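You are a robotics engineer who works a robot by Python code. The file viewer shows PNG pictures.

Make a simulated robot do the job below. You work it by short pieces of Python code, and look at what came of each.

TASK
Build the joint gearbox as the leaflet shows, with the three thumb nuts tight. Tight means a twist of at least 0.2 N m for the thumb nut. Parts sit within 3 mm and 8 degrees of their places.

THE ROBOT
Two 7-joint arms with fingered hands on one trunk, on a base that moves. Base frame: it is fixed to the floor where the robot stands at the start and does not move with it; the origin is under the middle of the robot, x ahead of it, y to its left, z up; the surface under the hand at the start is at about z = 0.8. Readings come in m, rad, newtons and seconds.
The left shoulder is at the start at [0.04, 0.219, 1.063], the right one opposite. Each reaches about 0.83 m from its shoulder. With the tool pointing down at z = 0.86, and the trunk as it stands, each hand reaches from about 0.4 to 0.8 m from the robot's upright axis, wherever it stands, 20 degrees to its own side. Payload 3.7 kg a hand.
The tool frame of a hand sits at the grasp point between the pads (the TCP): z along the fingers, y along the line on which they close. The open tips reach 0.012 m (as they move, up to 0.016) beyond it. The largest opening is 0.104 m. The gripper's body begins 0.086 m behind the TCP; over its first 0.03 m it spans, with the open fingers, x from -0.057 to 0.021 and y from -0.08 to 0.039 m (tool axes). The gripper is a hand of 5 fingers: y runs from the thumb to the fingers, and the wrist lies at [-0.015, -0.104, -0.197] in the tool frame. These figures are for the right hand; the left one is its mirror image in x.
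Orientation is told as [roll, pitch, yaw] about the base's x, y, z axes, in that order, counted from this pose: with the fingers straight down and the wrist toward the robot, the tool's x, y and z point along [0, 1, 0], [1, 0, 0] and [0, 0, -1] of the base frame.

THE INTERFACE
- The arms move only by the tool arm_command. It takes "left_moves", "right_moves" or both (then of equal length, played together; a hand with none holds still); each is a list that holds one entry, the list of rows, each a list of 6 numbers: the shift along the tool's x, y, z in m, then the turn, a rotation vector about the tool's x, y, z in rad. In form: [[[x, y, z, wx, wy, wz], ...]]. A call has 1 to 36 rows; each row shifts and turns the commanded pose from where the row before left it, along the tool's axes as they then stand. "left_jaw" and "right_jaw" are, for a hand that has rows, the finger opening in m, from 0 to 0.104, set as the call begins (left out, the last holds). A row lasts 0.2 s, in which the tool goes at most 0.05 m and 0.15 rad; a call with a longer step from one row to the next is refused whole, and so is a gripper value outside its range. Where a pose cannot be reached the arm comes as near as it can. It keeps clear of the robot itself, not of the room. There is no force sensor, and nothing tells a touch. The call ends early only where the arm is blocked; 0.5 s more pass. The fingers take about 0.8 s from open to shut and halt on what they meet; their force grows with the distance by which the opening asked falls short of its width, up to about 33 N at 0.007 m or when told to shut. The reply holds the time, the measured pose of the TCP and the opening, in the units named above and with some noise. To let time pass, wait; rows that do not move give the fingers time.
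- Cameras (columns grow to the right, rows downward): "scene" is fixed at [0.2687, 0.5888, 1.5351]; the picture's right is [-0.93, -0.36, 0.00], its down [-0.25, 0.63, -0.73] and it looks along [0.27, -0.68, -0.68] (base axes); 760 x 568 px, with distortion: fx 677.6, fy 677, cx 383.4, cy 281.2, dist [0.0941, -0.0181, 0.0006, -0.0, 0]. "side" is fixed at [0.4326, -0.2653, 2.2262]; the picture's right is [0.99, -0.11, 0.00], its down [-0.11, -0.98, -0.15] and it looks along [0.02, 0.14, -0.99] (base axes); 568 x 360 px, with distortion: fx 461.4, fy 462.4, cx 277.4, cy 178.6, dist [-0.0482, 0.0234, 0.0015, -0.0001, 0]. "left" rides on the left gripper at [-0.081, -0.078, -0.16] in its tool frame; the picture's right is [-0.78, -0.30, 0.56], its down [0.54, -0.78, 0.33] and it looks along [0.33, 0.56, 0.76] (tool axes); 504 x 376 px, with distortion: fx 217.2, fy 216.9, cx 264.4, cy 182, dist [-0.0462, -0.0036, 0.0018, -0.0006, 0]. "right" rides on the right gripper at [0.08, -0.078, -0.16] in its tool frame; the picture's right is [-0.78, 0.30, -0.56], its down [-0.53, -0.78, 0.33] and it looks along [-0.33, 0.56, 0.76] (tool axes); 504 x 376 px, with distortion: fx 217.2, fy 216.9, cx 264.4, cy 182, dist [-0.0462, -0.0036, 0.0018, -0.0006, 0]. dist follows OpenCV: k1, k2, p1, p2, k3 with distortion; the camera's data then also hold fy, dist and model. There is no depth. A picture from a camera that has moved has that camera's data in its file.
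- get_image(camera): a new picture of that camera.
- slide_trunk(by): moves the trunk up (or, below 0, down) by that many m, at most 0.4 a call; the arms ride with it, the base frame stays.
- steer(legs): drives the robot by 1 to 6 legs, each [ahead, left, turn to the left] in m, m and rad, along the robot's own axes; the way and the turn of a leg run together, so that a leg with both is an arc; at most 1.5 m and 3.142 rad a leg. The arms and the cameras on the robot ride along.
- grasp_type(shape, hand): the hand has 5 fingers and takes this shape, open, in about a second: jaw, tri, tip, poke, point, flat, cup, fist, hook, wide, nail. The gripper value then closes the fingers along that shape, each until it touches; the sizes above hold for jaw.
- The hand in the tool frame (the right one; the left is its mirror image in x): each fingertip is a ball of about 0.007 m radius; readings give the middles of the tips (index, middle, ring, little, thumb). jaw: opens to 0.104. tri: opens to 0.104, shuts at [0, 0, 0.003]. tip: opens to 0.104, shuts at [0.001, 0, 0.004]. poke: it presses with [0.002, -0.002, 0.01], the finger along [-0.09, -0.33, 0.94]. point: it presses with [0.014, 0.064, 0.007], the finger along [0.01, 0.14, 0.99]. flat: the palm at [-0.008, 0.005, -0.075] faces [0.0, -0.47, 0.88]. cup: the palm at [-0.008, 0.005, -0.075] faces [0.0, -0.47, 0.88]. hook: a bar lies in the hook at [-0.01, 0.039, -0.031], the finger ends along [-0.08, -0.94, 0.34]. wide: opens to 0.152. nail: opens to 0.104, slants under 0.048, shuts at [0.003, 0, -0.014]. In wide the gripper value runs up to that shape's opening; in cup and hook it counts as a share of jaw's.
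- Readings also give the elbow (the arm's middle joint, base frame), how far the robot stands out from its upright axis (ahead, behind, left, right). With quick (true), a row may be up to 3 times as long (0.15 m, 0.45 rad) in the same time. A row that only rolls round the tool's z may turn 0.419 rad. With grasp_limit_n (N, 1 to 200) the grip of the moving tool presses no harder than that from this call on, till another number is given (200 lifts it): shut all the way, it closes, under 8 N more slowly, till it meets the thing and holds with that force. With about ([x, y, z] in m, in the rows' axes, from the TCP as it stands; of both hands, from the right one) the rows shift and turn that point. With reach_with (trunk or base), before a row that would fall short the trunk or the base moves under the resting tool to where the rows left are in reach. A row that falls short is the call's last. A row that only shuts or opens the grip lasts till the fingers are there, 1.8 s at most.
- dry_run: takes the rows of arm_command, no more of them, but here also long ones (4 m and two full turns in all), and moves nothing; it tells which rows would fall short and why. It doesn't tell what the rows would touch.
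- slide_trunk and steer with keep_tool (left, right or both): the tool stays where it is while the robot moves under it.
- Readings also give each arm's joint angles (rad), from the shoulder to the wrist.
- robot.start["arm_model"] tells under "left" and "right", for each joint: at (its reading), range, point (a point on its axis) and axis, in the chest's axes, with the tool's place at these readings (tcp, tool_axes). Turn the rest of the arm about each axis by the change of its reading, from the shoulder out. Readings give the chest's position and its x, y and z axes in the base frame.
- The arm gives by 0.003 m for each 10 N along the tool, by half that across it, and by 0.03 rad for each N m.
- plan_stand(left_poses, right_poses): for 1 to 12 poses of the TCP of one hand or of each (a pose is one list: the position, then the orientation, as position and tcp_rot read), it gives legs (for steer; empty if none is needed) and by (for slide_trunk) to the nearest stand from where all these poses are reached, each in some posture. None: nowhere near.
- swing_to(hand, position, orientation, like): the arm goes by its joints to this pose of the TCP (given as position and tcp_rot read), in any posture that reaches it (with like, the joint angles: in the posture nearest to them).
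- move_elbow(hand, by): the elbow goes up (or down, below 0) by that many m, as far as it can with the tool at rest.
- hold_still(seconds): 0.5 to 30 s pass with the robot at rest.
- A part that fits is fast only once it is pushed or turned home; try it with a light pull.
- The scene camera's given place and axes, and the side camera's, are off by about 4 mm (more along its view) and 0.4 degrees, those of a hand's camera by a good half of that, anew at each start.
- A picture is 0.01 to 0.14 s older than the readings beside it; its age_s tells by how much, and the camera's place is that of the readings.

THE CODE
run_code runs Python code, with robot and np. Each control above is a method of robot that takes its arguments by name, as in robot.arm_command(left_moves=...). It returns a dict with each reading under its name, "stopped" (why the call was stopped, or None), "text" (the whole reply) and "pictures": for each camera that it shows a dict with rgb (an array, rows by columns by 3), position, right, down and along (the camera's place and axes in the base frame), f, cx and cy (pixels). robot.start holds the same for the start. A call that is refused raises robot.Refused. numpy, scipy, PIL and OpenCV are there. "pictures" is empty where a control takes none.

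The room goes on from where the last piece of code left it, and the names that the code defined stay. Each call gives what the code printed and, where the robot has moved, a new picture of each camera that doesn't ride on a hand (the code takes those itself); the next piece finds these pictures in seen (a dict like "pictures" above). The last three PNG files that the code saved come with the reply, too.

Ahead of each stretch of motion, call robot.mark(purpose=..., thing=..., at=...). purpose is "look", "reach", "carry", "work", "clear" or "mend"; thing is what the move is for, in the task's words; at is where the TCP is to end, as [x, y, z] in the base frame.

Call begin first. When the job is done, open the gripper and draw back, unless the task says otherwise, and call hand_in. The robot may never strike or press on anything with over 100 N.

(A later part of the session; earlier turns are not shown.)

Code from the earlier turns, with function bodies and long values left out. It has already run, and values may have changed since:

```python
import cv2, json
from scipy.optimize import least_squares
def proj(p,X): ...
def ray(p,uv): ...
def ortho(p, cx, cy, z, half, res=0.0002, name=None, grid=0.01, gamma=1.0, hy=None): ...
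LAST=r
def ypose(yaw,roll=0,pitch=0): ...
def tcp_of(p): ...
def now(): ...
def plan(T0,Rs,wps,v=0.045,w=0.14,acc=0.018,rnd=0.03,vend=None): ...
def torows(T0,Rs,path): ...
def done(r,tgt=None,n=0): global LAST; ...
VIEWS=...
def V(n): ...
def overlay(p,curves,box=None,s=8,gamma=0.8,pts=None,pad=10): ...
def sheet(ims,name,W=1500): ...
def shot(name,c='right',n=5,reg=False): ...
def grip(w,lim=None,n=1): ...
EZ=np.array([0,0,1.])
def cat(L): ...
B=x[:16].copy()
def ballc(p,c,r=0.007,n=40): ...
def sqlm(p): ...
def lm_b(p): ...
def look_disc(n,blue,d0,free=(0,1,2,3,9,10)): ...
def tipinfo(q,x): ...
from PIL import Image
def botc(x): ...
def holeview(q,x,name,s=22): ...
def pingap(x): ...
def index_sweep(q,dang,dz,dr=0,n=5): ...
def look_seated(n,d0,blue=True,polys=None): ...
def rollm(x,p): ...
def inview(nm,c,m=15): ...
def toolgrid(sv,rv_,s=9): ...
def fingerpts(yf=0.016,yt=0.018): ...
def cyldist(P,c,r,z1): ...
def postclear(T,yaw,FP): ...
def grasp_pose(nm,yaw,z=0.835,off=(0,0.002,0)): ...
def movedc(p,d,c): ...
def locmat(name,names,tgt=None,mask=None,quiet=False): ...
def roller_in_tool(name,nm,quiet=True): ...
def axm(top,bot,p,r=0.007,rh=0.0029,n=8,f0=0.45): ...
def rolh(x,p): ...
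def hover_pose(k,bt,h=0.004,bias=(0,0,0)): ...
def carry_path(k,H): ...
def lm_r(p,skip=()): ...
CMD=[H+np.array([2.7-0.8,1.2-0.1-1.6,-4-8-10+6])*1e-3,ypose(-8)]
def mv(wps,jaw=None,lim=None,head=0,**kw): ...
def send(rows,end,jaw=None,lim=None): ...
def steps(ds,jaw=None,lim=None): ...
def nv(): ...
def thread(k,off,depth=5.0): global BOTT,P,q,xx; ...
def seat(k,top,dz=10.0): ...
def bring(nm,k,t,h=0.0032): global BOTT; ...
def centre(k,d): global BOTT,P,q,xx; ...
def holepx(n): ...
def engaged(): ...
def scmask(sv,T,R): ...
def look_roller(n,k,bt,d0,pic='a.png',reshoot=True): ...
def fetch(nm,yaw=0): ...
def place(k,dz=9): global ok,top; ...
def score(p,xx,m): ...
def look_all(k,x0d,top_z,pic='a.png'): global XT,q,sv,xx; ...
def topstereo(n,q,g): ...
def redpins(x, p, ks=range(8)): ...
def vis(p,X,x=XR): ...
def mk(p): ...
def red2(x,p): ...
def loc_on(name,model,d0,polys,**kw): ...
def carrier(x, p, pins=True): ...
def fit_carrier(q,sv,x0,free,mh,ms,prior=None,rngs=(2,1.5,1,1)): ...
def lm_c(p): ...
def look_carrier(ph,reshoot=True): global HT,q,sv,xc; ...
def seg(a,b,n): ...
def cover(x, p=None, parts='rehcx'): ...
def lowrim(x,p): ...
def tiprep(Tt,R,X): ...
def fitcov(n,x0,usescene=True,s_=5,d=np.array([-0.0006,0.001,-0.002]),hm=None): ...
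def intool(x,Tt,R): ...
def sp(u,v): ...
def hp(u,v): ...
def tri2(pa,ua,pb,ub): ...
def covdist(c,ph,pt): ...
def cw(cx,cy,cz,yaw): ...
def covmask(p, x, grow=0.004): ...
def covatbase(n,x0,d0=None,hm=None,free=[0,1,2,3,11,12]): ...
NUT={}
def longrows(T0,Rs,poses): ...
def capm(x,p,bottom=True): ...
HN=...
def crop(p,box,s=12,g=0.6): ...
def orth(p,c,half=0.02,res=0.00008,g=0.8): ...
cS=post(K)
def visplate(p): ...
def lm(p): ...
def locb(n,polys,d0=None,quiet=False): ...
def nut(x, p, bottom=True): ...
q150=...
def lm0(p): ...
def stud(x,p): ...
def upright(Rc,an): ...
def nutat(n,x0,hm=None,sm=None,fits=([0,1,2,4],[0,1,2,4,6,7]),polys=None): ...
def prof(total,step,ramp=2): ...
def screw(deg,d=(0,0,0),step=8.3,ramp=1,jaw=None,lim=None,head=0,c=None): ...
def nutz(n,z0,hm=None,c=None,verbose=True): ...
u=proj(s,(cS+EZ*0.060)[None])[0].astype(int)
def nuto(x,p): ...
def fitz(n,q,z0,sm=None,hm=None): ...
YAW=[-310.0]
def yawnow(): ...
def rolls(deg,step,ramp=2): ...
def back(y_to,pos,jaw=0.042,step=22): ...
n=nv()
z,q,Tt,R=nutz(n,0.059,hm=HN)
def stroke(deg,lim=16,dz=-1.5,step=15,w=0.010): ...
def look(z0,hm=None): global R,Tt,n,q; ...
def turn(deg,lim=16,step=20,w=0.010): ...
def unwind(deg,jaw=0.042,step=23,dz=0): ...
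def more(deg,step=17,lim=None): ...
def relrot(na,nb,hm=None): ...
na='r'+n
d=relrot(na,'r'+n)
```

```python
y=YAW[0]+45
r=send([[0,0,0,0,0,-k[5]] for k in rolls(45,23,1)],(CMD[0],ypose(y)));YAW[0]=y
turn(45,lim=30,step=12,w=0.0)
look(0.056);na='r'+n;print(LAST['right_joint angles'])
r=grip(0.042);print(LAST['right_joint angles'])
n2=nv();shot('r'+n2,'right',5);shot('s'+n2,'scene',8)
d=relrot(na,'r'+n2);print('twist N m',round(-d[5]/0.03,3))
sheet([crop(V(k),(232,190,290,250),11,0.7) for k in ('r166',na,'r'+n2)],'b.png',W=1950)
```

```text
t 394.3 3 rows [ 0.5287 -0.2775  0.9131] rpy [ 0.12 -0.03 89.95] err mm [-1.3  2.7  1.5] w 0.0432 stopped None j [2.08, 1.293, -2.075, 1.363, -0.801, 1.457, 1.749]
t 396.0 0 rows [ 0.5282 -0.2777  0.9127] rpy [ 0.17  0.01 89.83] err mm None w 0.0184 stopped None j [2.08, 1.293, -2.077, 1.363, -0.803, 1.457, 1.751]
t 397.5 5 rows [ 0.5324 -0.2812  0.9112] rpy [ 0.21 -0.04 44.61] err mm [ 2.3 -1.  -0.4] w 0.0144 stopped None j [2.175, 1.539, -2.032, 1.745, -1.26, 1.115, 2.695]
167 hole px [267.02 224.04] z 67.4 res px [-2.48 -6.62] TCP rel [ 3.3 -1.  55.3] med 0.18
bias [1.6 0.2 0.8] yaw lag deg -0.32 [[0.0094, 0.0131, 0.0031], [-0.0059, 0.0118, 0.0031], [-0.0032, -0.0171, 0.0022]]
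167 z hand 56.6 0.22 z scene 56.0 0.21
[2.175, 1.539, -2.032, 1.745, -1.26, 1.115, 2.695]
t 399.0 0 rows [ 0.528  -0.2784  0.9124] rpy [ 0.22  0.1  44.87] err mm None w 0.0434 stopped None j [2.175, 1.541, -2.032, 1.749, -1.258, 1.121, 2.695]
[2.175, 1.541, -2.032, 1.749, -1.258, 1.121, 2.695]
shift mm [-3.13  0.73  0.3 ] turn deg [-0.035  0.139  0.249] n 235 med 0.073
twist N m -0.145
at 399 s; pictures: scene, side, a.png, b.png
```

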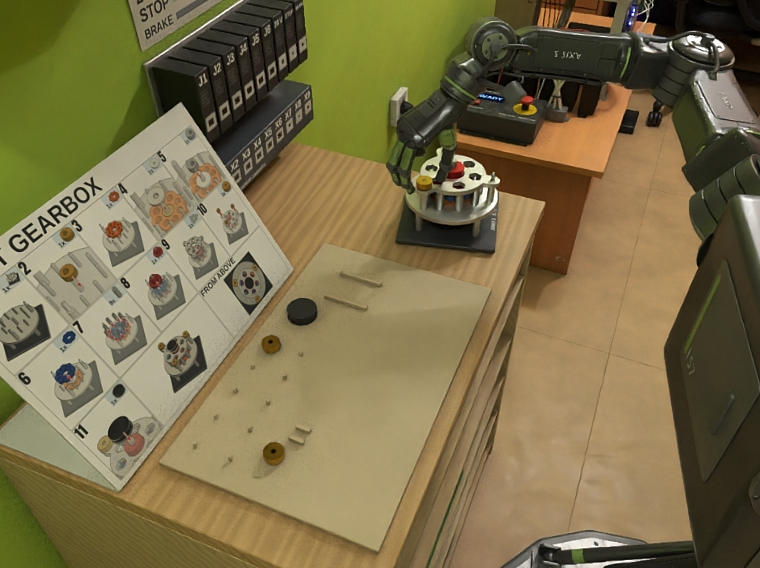

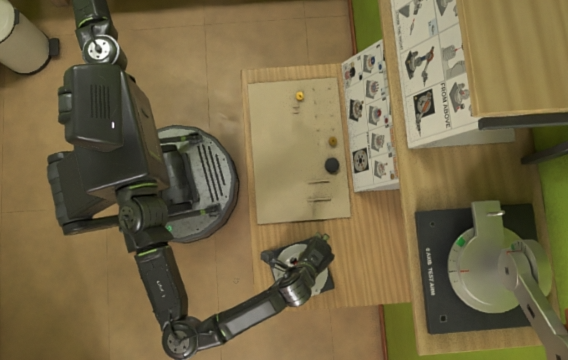

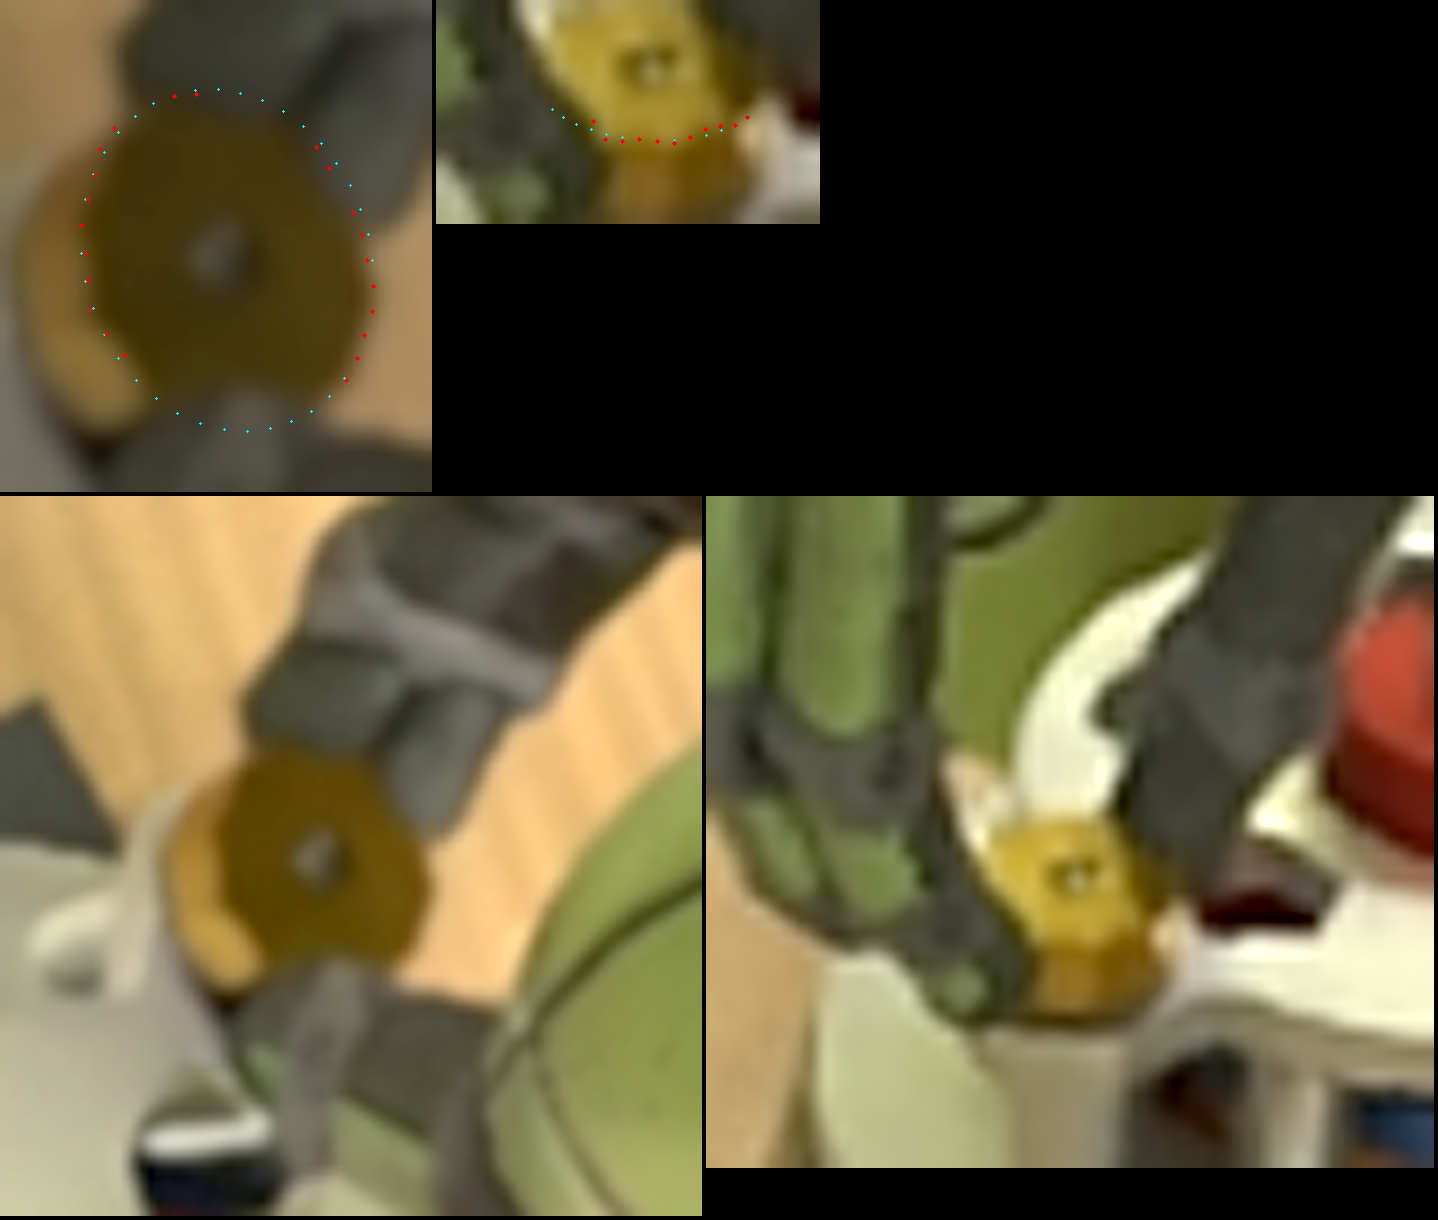

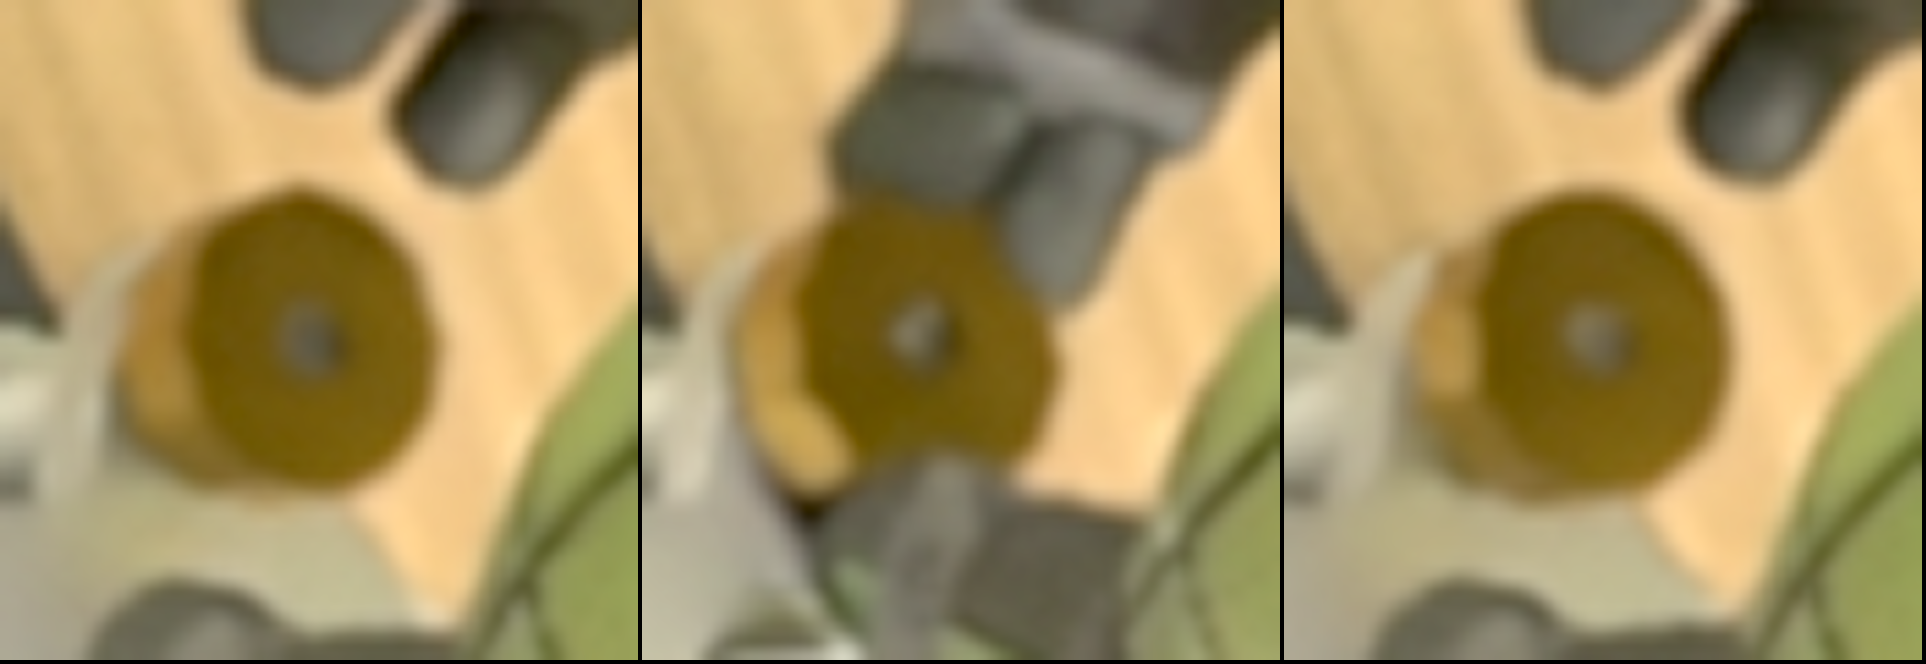

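```python
from scipy.ndimage import map_coordinates,gaussian_filter1d
def radial(p,c,mask=None,NA=180):
    an_=np.arange(NA)*360/NA;rs=np.arange(0.009,0.0165,0.00005)
    X=(c[None,None,:]+rs[None,:,None]*np.stack([np.cos(np.radians(an_)),np.sin(np.radians(an_)),0*an_],1)[:,None,:]).reshape(-1,3)
    uv=proj(p,X);I=np.stack([map_coordinates(p['rgb'][...,k].astype(float),[uv[:,1],uv[:,0]],order=3) for k in range(3)],1).reshape(NA,len(rs),3)
    G=np.linalg.norm(gaussian_filter1d(I,6,axis=1,order=1),axis=2);G[:,:25]=0;G[:,-25:]=0
    Gm=np.clip(G-0.5*G.max(1,keepdims=True),0,None);r=(Gm*rs).sum(1)/Gm.sum(1);w=G.max(1)
    if mask is not None: w=w*mask(uv.reshape(NA,len(rs),2)[:,70])
    return an_,r,w
def facets(name,c,Ns=(6,8,10,12,16),mask=None,p=None):
    p=p or V(name);an_,r,w=radial(p,c,mask);a=np.radians(an_);w=np.sqrt(np.clip(w/np.median(w[w>0]),0,1));out=[]
    for N in Ns:
        A=np.c_[np.ones(len(a)),np.cos(a),np.sin(a),np.cos(2*a),np.sin(2*a),np.cos(3*a),np.sin(3*a),np.cos(N*a),np.sin(N*a)]
        co=np.linalg.lstsq(A*w[:,None],r*w,rcond=None)[0];out.append((N,round(np.hypot(*co[-2:])*1e3,3),round(np.degrees(np.arctan2(co[-1],co[-2]))/N%(360/N),1)))
    return out
for k,zz in (('160',.0595),('166',.0563),(n2,.0563)):
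    z,qq,_,_=nutz(k,zz,hm=HN,verbose=False);print(k,'hand',facets(None,cS+EZ*zz,p=qq));print('    scene',facets('s'+k,cS+EZ*zz))
print(facets(None,NUT[3][:3],p=q150));print(facets('sx',NUT[1][:3]));print(facets('sx',NUT[2][:3]))
```

```text
160 hand [(6, np.float64(0.203), np.float64(29.5)), (8, np.float64(0.068), np.float64(23.8)), (10, np.float64(0.087), np.float64(17.9)), (12, np.float64(0.184), np.float64(18.0)), (16, np.float64(0.039), np.float64(16.0))]
    scene [(6, np.float64(0.246), np.float64(36.4)), (8, np.float64(0.163), np.float64(38.0)), (10, np.float64(0.083), np.float64(31.8)), (12, np.float64(0.051), np.float64(25.5)), (16, np.float64(0.066), np.float64(0.9))]
166 hand [(6, np.float64(0.001), np.float64(20.5)), (8, np.float64(0.126), np.float64(35.8)), (10, np.float64(0.029), np.float64(7.8)), (12, np.float64(0.123), np.float64(10.3)), (16, np.float64(0.015), np.float64(6.8))]
    scene [(6, np.float64(0.224), np.float64(32.7)), (8, np.float64(0.15), np.float64(43.3)), (10, np.float64(0.193), np.float64(4.0)), (12, np.float64(0.086), np.float64(13.7)), (16, np.float64(0.136), np.float64(1.5))]
168 hand [(6, np.float64(0.102), np.float64(50.1)), (8, np.float64(0.15), np.float64(44.2)), (10, np.float64(0.091), np.float64(9.3)), (12, np.float64(0.025), np.float64(1.8)), (16, np.float64(0.023), np.float64(20.0))]
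    scene [(6, np.float64(0.165), np.float64(39.5)), (8, np.float64(0.174), np.float64(42.9)), (10, np.float64(0.115), np.float64(5.2)), (12, np.float64(0.128), np.float64(17.0)), (16, np.float64(0.063), np.float64(1.5))]
[(6, np.float64(0.354), np.float64(17.8)), (8, np.float64(0.216), np.float64(28.3)), (10, np.float64(0.143), np.float64(23.0)), (12, np.float64(0.291), np.float64(24.5)), (16, np.float64(0.043), np.float64(19.0))]
[(6, np.float64(0.184), np.float64(6.7)), (8, np.float64(0.028), np.float64(14.5)), (10, np.float64(0.054), np.float64(0.1)), (12, np.float64(0.104), np.float64(13.4)), (16, np.float64(0.034), np.float64(13.0))]
[(6, np.float64(0.316), np.float64(59.8)), (8, np.float64(0.118), np.float64(17.2)), (10, np.float64(0.074), np.float64(2.4)), (12, np.float64(0.052), np.float64(8.9)), (16, np.float64(0.1), np.float64(8.0))]
at 399 s; pictures: none, as the robot has not moved
```

```python
def orth2(p,c,half=0.022,res=0.00008):
    return ortho(p,c[0],c[1],c[2],half,res=res,grid=None).astype(np.float32)
def enh(im,lo,hi,g=0.8): return (255*np.clip((im-lo)/(hi-lo),0,1)**g).astype(np.uint8)
ims=[]
for k in ('166',n2):
    z,qq,_,_=nutz(k,0.0563,hm=HN,verbose=False);ims.append(enh(orth2(qq,cS+EZ*0.0563),10,170))
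for k in ('166',n2): ims.append(crop(V('s'+k),(u[0]-12,u[1]-6,u[0]+12,u[1]+16),28,0.8))
sheet(ims,'a.png',W=1400)
```

```text
at 399 s; pictures: a.png
```

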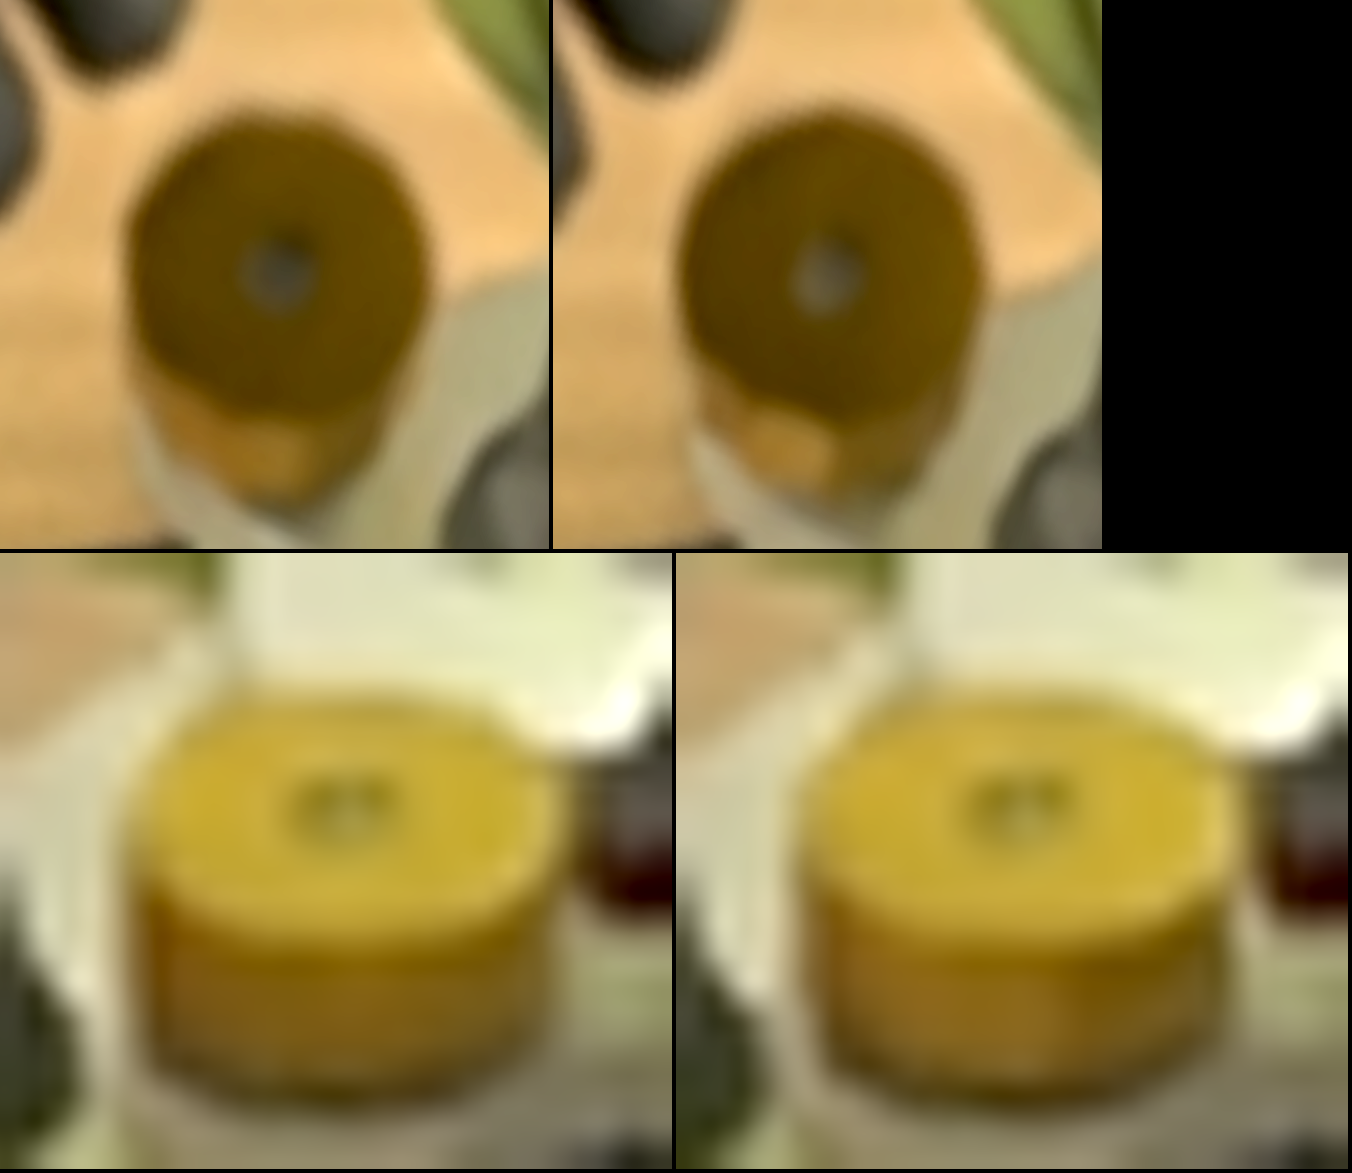

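```python
y=YAW[0]+55
r=send([[0,0,0,0,0,-k[5]] for k in rolls(55,23,1)],(CMD[0],ypose(y)));YAW[0]=y
turn(55,lim=33,step=15,w=0.0)
look(0.056);na='r'+n;print(LAST['right_joint angles'])
r=grip(0.042);print(LAST['right_joint angles'])
n3=nv();shot('r'+n3,'right',5);shot('s'+n3,'scene',8)
d=relrot(na,'r'+n3);print('twist N m',round(-d[5]/0.03,3))
ims=[]
for k in ('166',n2,n3):
    z,qq,_,_=nutz(k,0.0563,hm=HN,verbose=False);ims.append(enh(orth2(qq,cS+EZ*0.0563),10,170))
for k in ('166',n2,n3): ims.append(crop(V('s'+k),(u[0]-12,u[1]-6,u[0]+12,u[1]+16),23,0.8))
sheet(ims,'b.png',W=1700)
```

```text
t 400.3 4 rows [ 0.5301 -0.2775  0.9131] rpy [-0.04 -0.08 99.78] err mm [0.1 2.7 1.5] w 0.0434 stopped None j [2.026, 1.232, -2.054, 1.281, -0.768, 1.559, 1.578]
t 402.1 0 rows [ 0.5309 -0.2776  0.9124] rpy [-0.13 -0.09 99.6 ] err mm None w 0.0155 stopped None j [2.028, 1.232, -2.054, 1.281, -0.768, 1.553, 1.581]
t 403.6 5 rows [ 0.5293 -0.2793  0.9118] rpy [ 0.19 -0.24 45.11] err mm [-0.7  0.9  0.2] w 0.0116 stopped None j [2.145, 1.546, -2.011, 1.749, -1.257, 1.11, 2.683]
169 hole px [261.9  218.04] z 59.5 res px [0.35 0.94] TCP rel [ 0.9 -0.5 54.7] med 0.21
bias [-0.8  0.7  0.2] yaw lag deg 0.14 [[0.0099, 0.0127, 0.0031], [-0.0093, 0.0123, 0.0032], [-0.0104, -0.013, 0.0009]]
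169 z hand 56.7 0.29 z scene 56.6 0.23
[2.145, 1.546, -2.011, 1.749, -1.257, 1.11, 2.683]
t 405.1 0 rows [ 0.5293 -0.279   0.9132] rpy [ 0.13 -0.11 44.81] err mm None w 0.0437 stopped None j [2.147, 1.545, -2.009, 1.754, -1.264, 1.112, 2.695]
[2.147, 1.545, -2.009, 1.754, -1.264, 1.112, 2.695]
shift mm [-0.63  0.82  1.14] turn deg [-0.124 -0.057 -0.279] n 254 med 0.12
twist N m 0.162
at 405 s; pictures: scene, side, a.png, b.png
```

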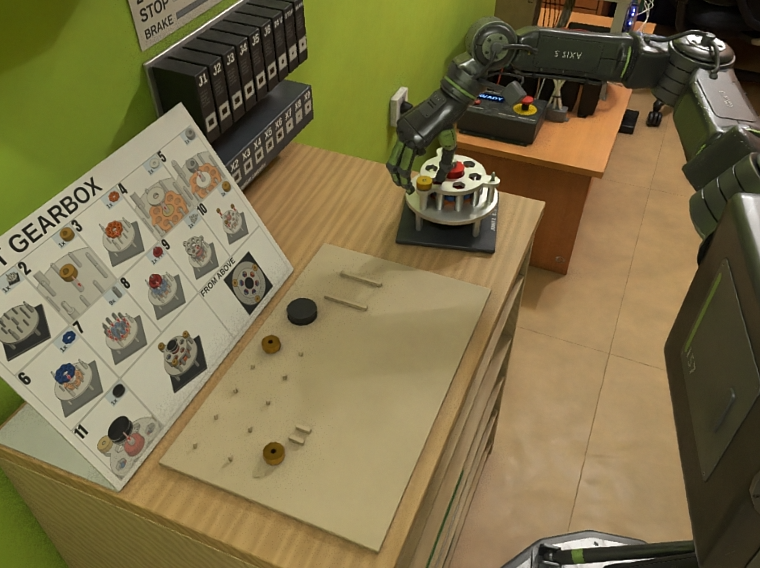

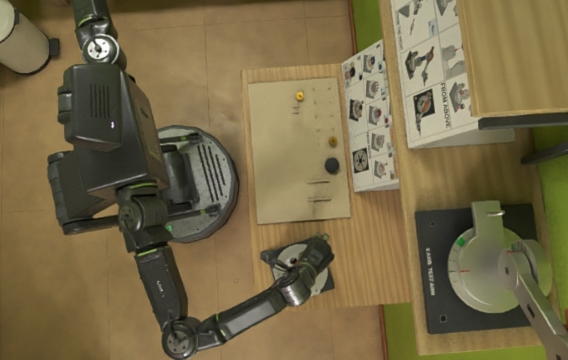

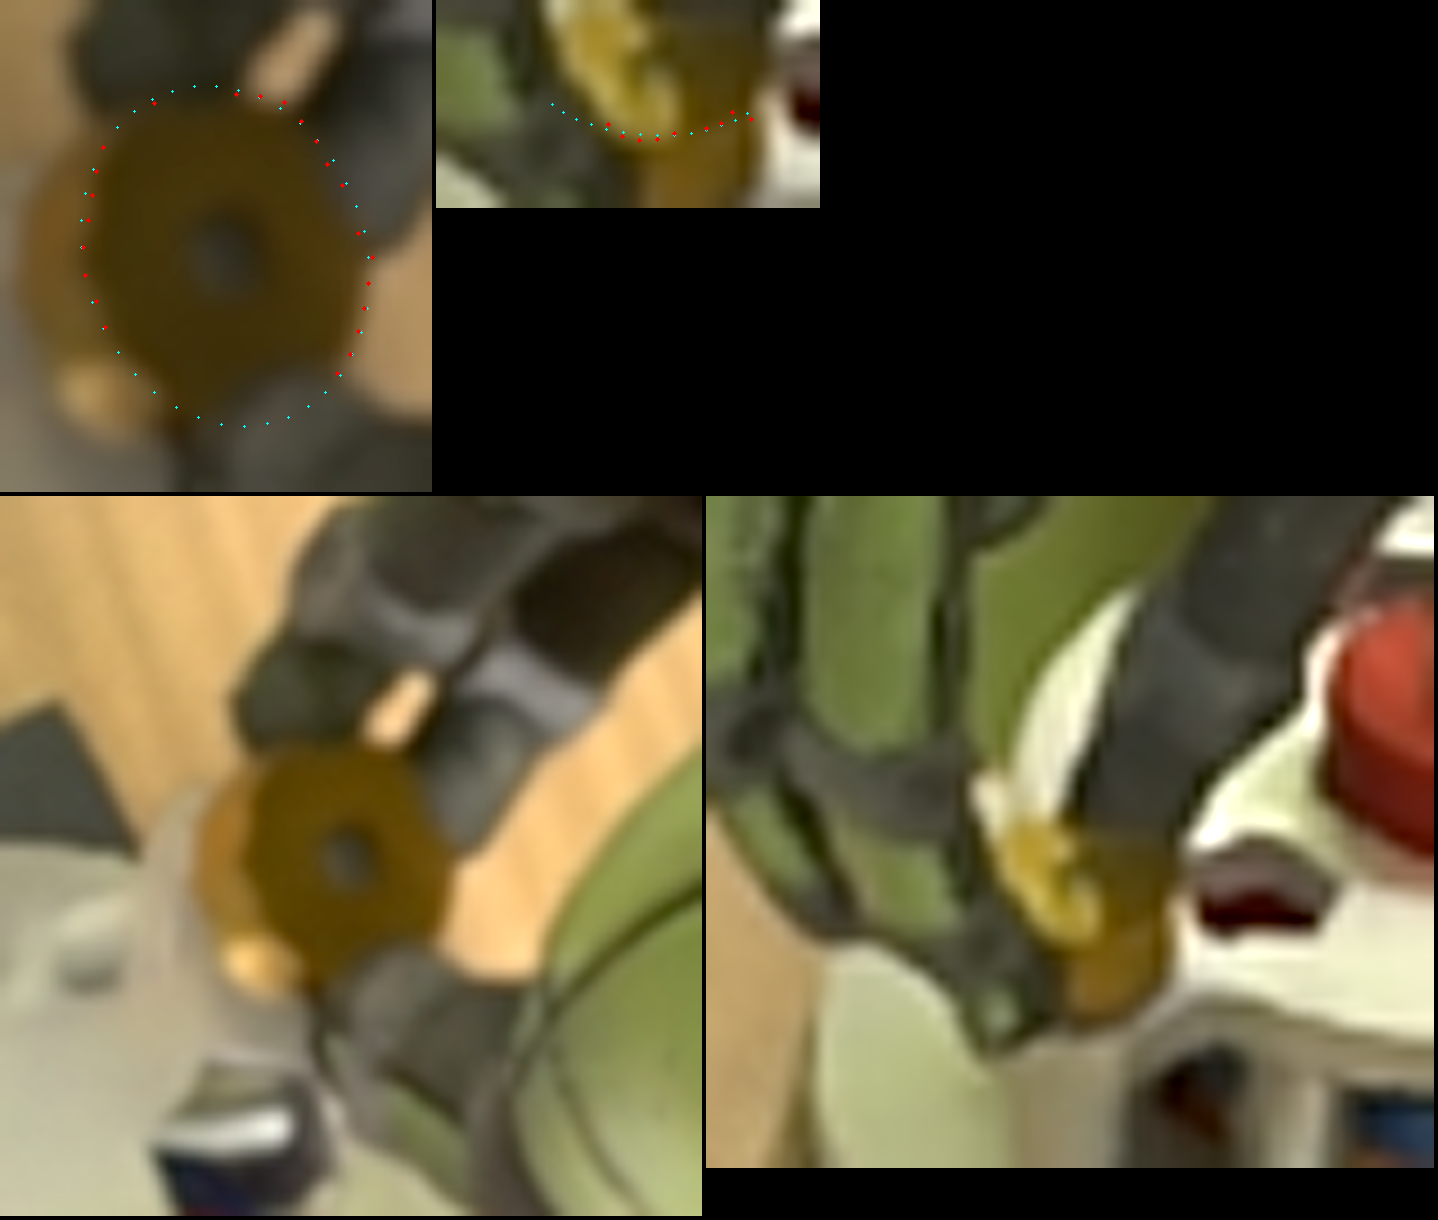

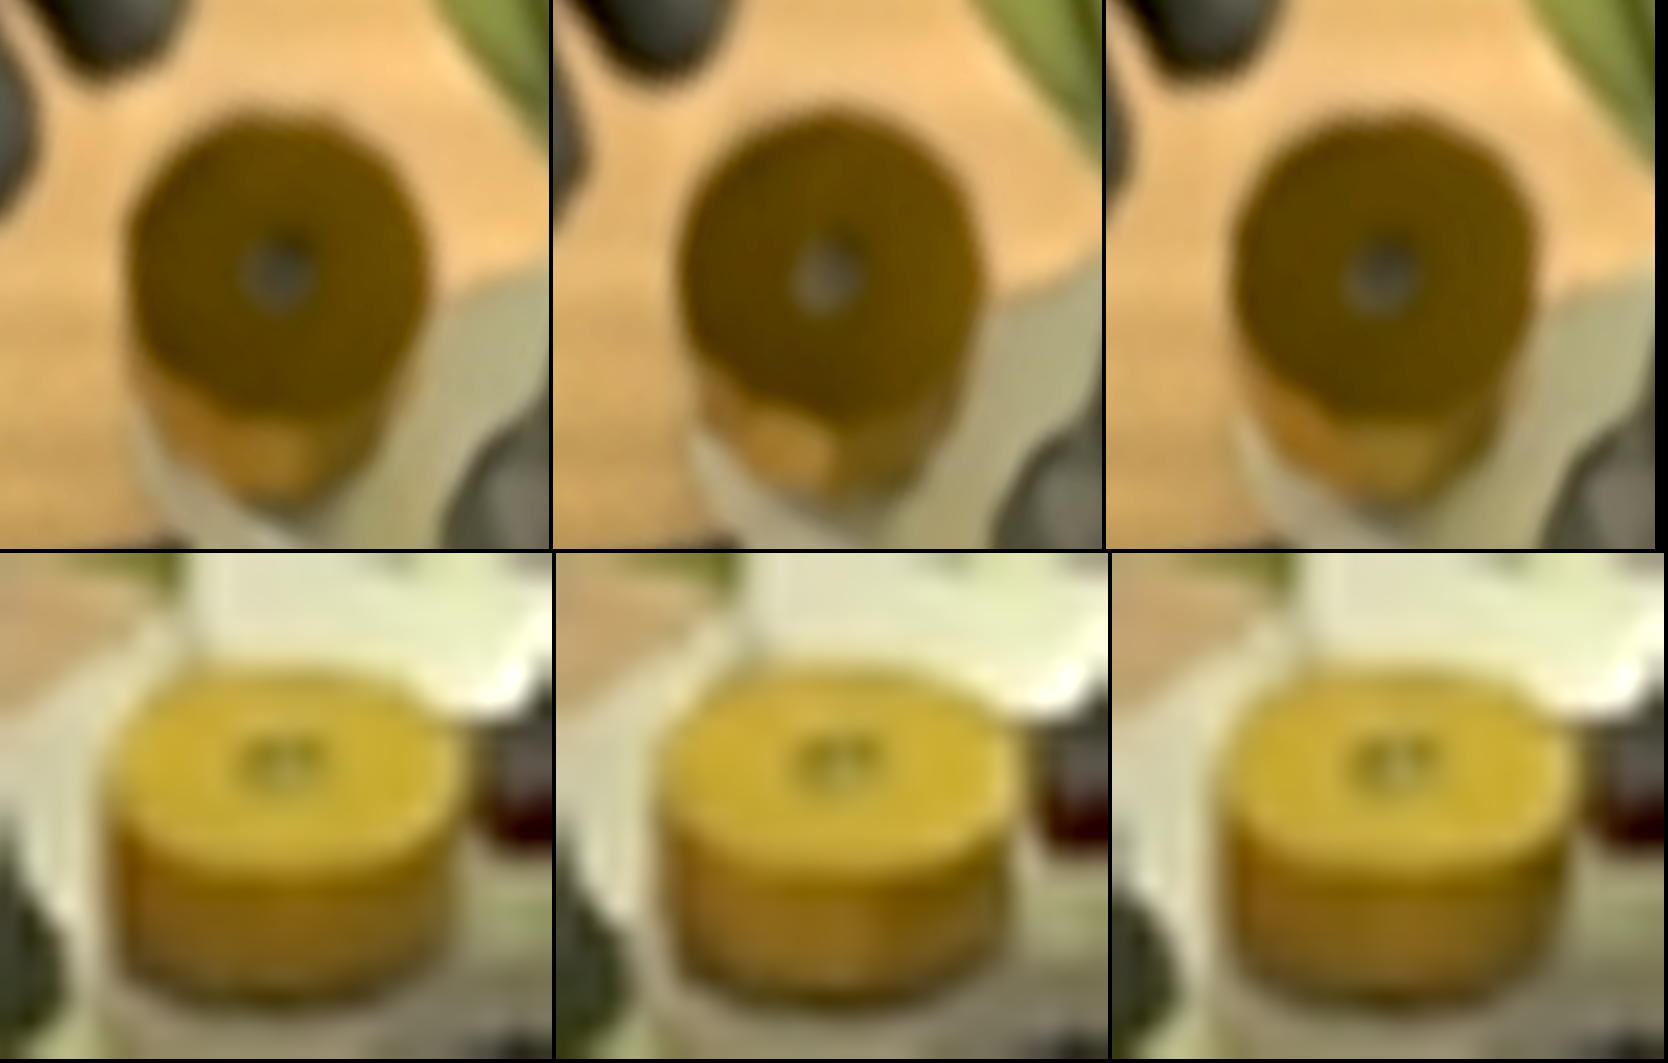

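```python
def send(rows,end,jaw=None,lim=None,quick=False):
    a=dict(right_moves=[rows]);d=robot.dry_run(**a)
    if not d['text'].startswith('every row'): print(len(rows),'rows; DRY:',d['text']);raise RuntimeError('dry run')
    if jaw is not None:a['right_jaw']=float(jaw)
    if lim is not None:a['grasp_limit_n']=lim
    if quick:a['quick']=True
    r=done(robot.arm_command(**a),end[0],len(rows));CMD[0],CMD[1]=end[0].copy(),end[1].copy()
    if r['stopped']: raise RuntimeError('stopped: '+str(r['text'])[:600])
    return r
def leave_to(pg,yg,jaw=0.040,via=(0.53,-0.20)):
    """rise off the nut, unwind in the air, and come down at pg"""
    y0=YAW[0];P0=CMD[0].copy();zt=0.955;path=[(P0+EZ*0.008,ypose(y0+2)),(P0+EZ*0.024,ypose(y0+10))]
    y1=-75;ys=(y0+10)+(y1-y0-10)*np.cumsum([0.7]+[1]*int(np.ceil((y1-y0-10)/21-0.7)))/(0.7+int(np.ceil((y1-y0-10)/21-0.7)))
    for i,y in enumerate(ys):
        f=((i+1)/len(ys))**2;path.append((np.r_[P0[:2]*(1-f)+np.array(via)*f,zt if i else zt-0.005],ypose(y)))
    Pl,Rl=path[-1];top=np.r_[pg[:2],0.90]
    tail=plan(Pl,Rl,[(np.r_[0.45*Pl[:2]+0.55*pg[:2],0.945],ypose(yg-12)),(top,ypose(yg)),(pg,ypose(yg))],v=0.045,w=0.3,acc=0.018,vend=0.005,rnd=0.05)
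    path+=tail
    rows=torows(CMD[0],CMD[1],path);print(len(rows),'rows')
    r=send(rows,path[-1],jaw,quick=True);YAW[0]=yg;return r
bm=np.array([-0.001,0.0008,-0.0003])
NUT[2][:3]=[0.64409,0.04682,0.8205];NUT[1][:3]=[0.55725,0.20235,0.8205]
RN=ypose(0);pg=NUT[2][:3]-RN@np.array([0.0003,0.0015,-0.0012])-bm
robot.mark(purpose='reach',thing='thumb nut',at=[float(v) for v in pg])
r=leave_to(pg,0)
print(r['right_fingertips'],r['right_gripper_width'])
n=nv();shot('r'+n,'right',4);shot('s'+n,'scene',6)
def atnut(k,others):
    global q,Tt,R
    q,Tt,R,img=loc_on('r'+n,lambda p:cat([nut(NUT[k],p,False)]+others(p)),np.array([0,0,-0.0005]),[HN],s=4)
    tiprep(Tt,R,NUT[k]);s=V('s'+n);u=proj(s,NUT[k][None,:3])[0].astype(int)
    sheet([img,overlay(s,[nut(NUT[k],s)[0]],box=(u[0]-40,u[1]-45,u[0]+40,u[1]+30),s=10)],'a.png',W=1950)
atnut(2,lambda p:[nut(NUT[1],p,False)])
```

```text
25 rows
t 411.3 25 rows [0.6446 0.0451 0.823 ] rpy [ 0.03  0.24 -0.19] err mm [ 1.  -0.6  3.4] w 0.0388 stopped None j [1.857, 0.421, -2.14, 1.531, -1.979, 0.984, -1.639]
[[0.0074, 0.027, 0.0032], [-0.0079, 0.0267, 0.004], [-0.0251, -0.0064, -0.0549], [-0.0362, -0.0087, -0.0613], [0.0003, -0.0279, 0.0034]] 0.0388
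r171 shift [-0.6  2.  -1.3] bias [0.4 1.4 2.2] n 41 med 0.17
cover in tool [-0.3  0.1  1.3] rpy [ 0.03  0.24 -0.19] [0.644  0.0471 0.8218]
0 [26.9  7.6 -2. ] r 27.9
1 [26.5 -7.7 -2.9] r 27.6
4 [-28.    0.7  -2. ] r 28.0
at 411 s; pictures: scene, side, a.png
```

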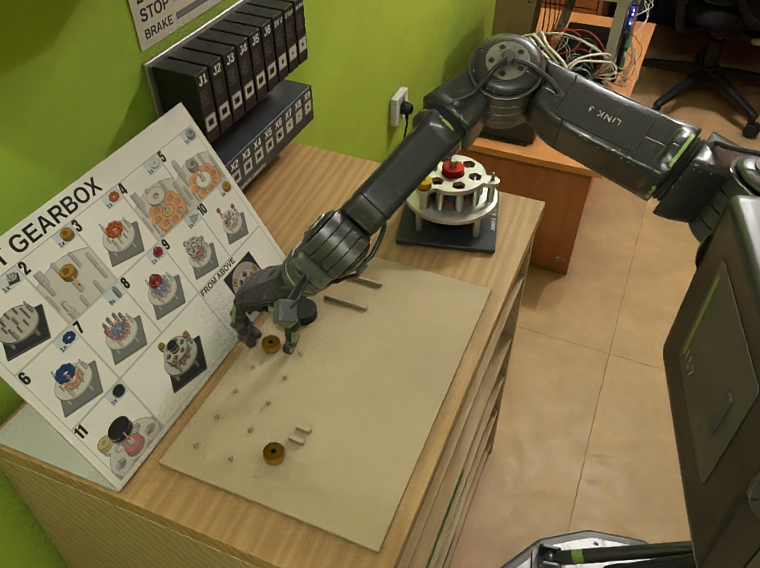

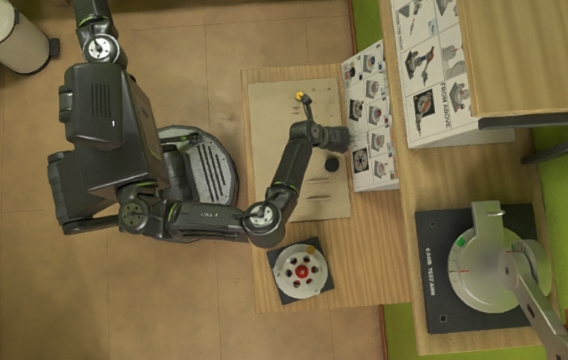

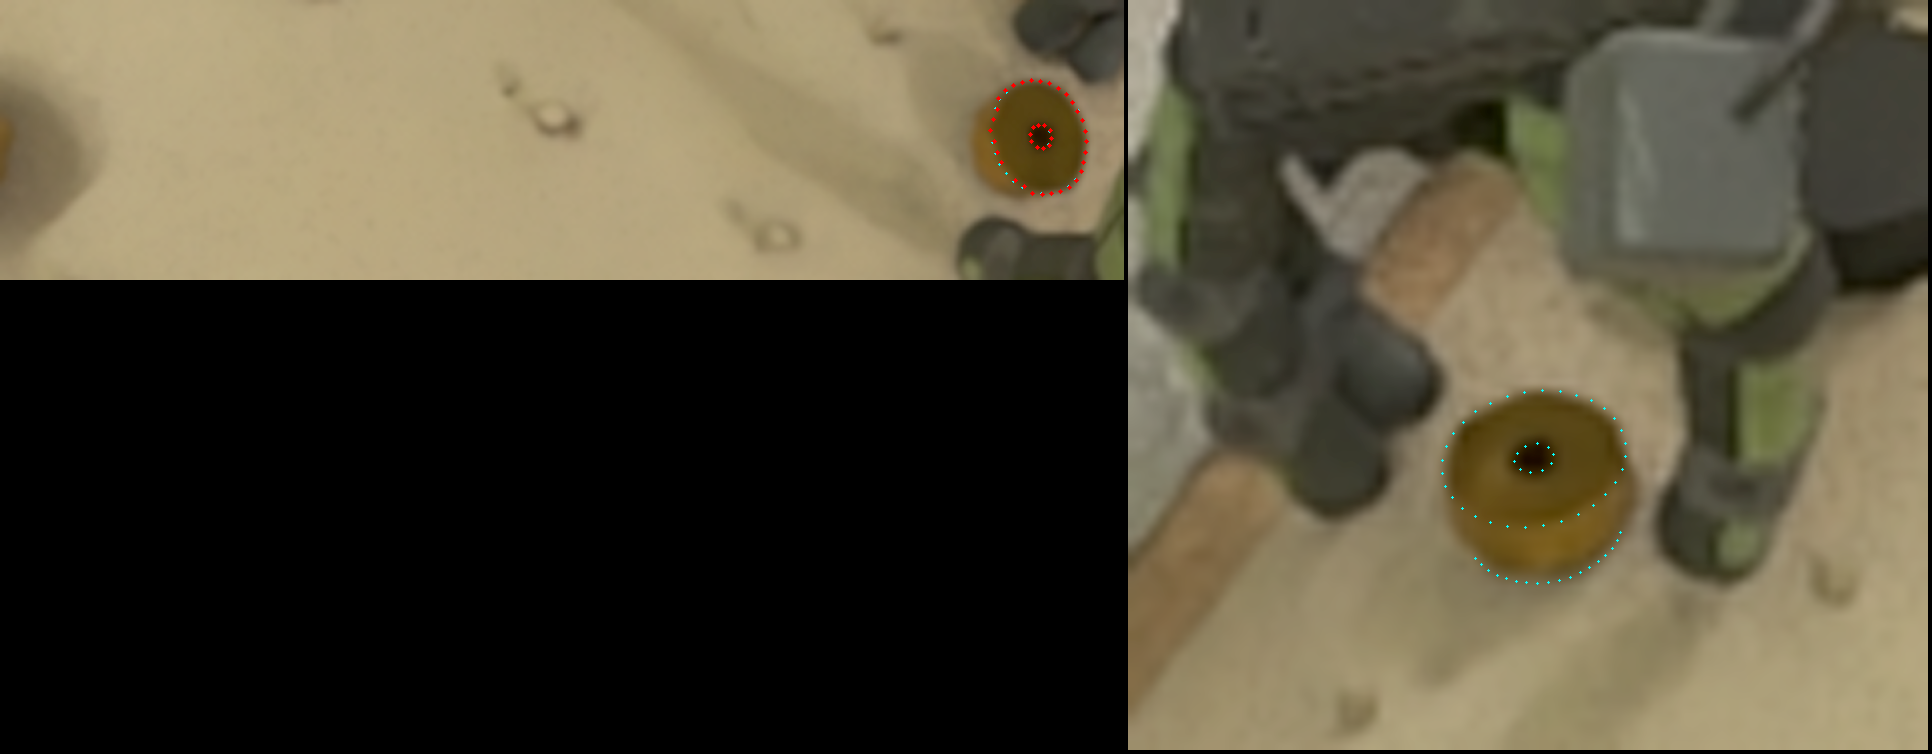

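```python
p=V('r'+n);s=V('s'+n)
Image.fromarray(cv2.resize(p['rgb'],None,fx=3,fy=3,interpolation=cv2.INTER_CUBIC).astype(np.uint8)).save('b.png')
tips=np.array(LAST['right_fingertips'])
ims=[]
for Tq in (Tt,Tt-EZ*0.002):
    ims.append(overlay(s,[ballc(s,Tq+R@tips[i],0.007)[0] if isinstance(ballc(s,Tq+R@tips[i],0.007),tuple) else ballc(s,Tq+R@tips[i],0.007) for i in (0,1,4)],box=(222,295,312,365),s=10))
sheet(ims,'a.png',W=1950)
print(now())
```

```text
(array([0.6446, 0.0451, 0.823 ]), array([[ 0.0033,  1.    , -0.0042],
       [ 1.    , -0.0033,  0.0006],
       [ 0.0006, -0.0042, -1.    ]]))
at 411 s; pictures: b.png, a.png
```

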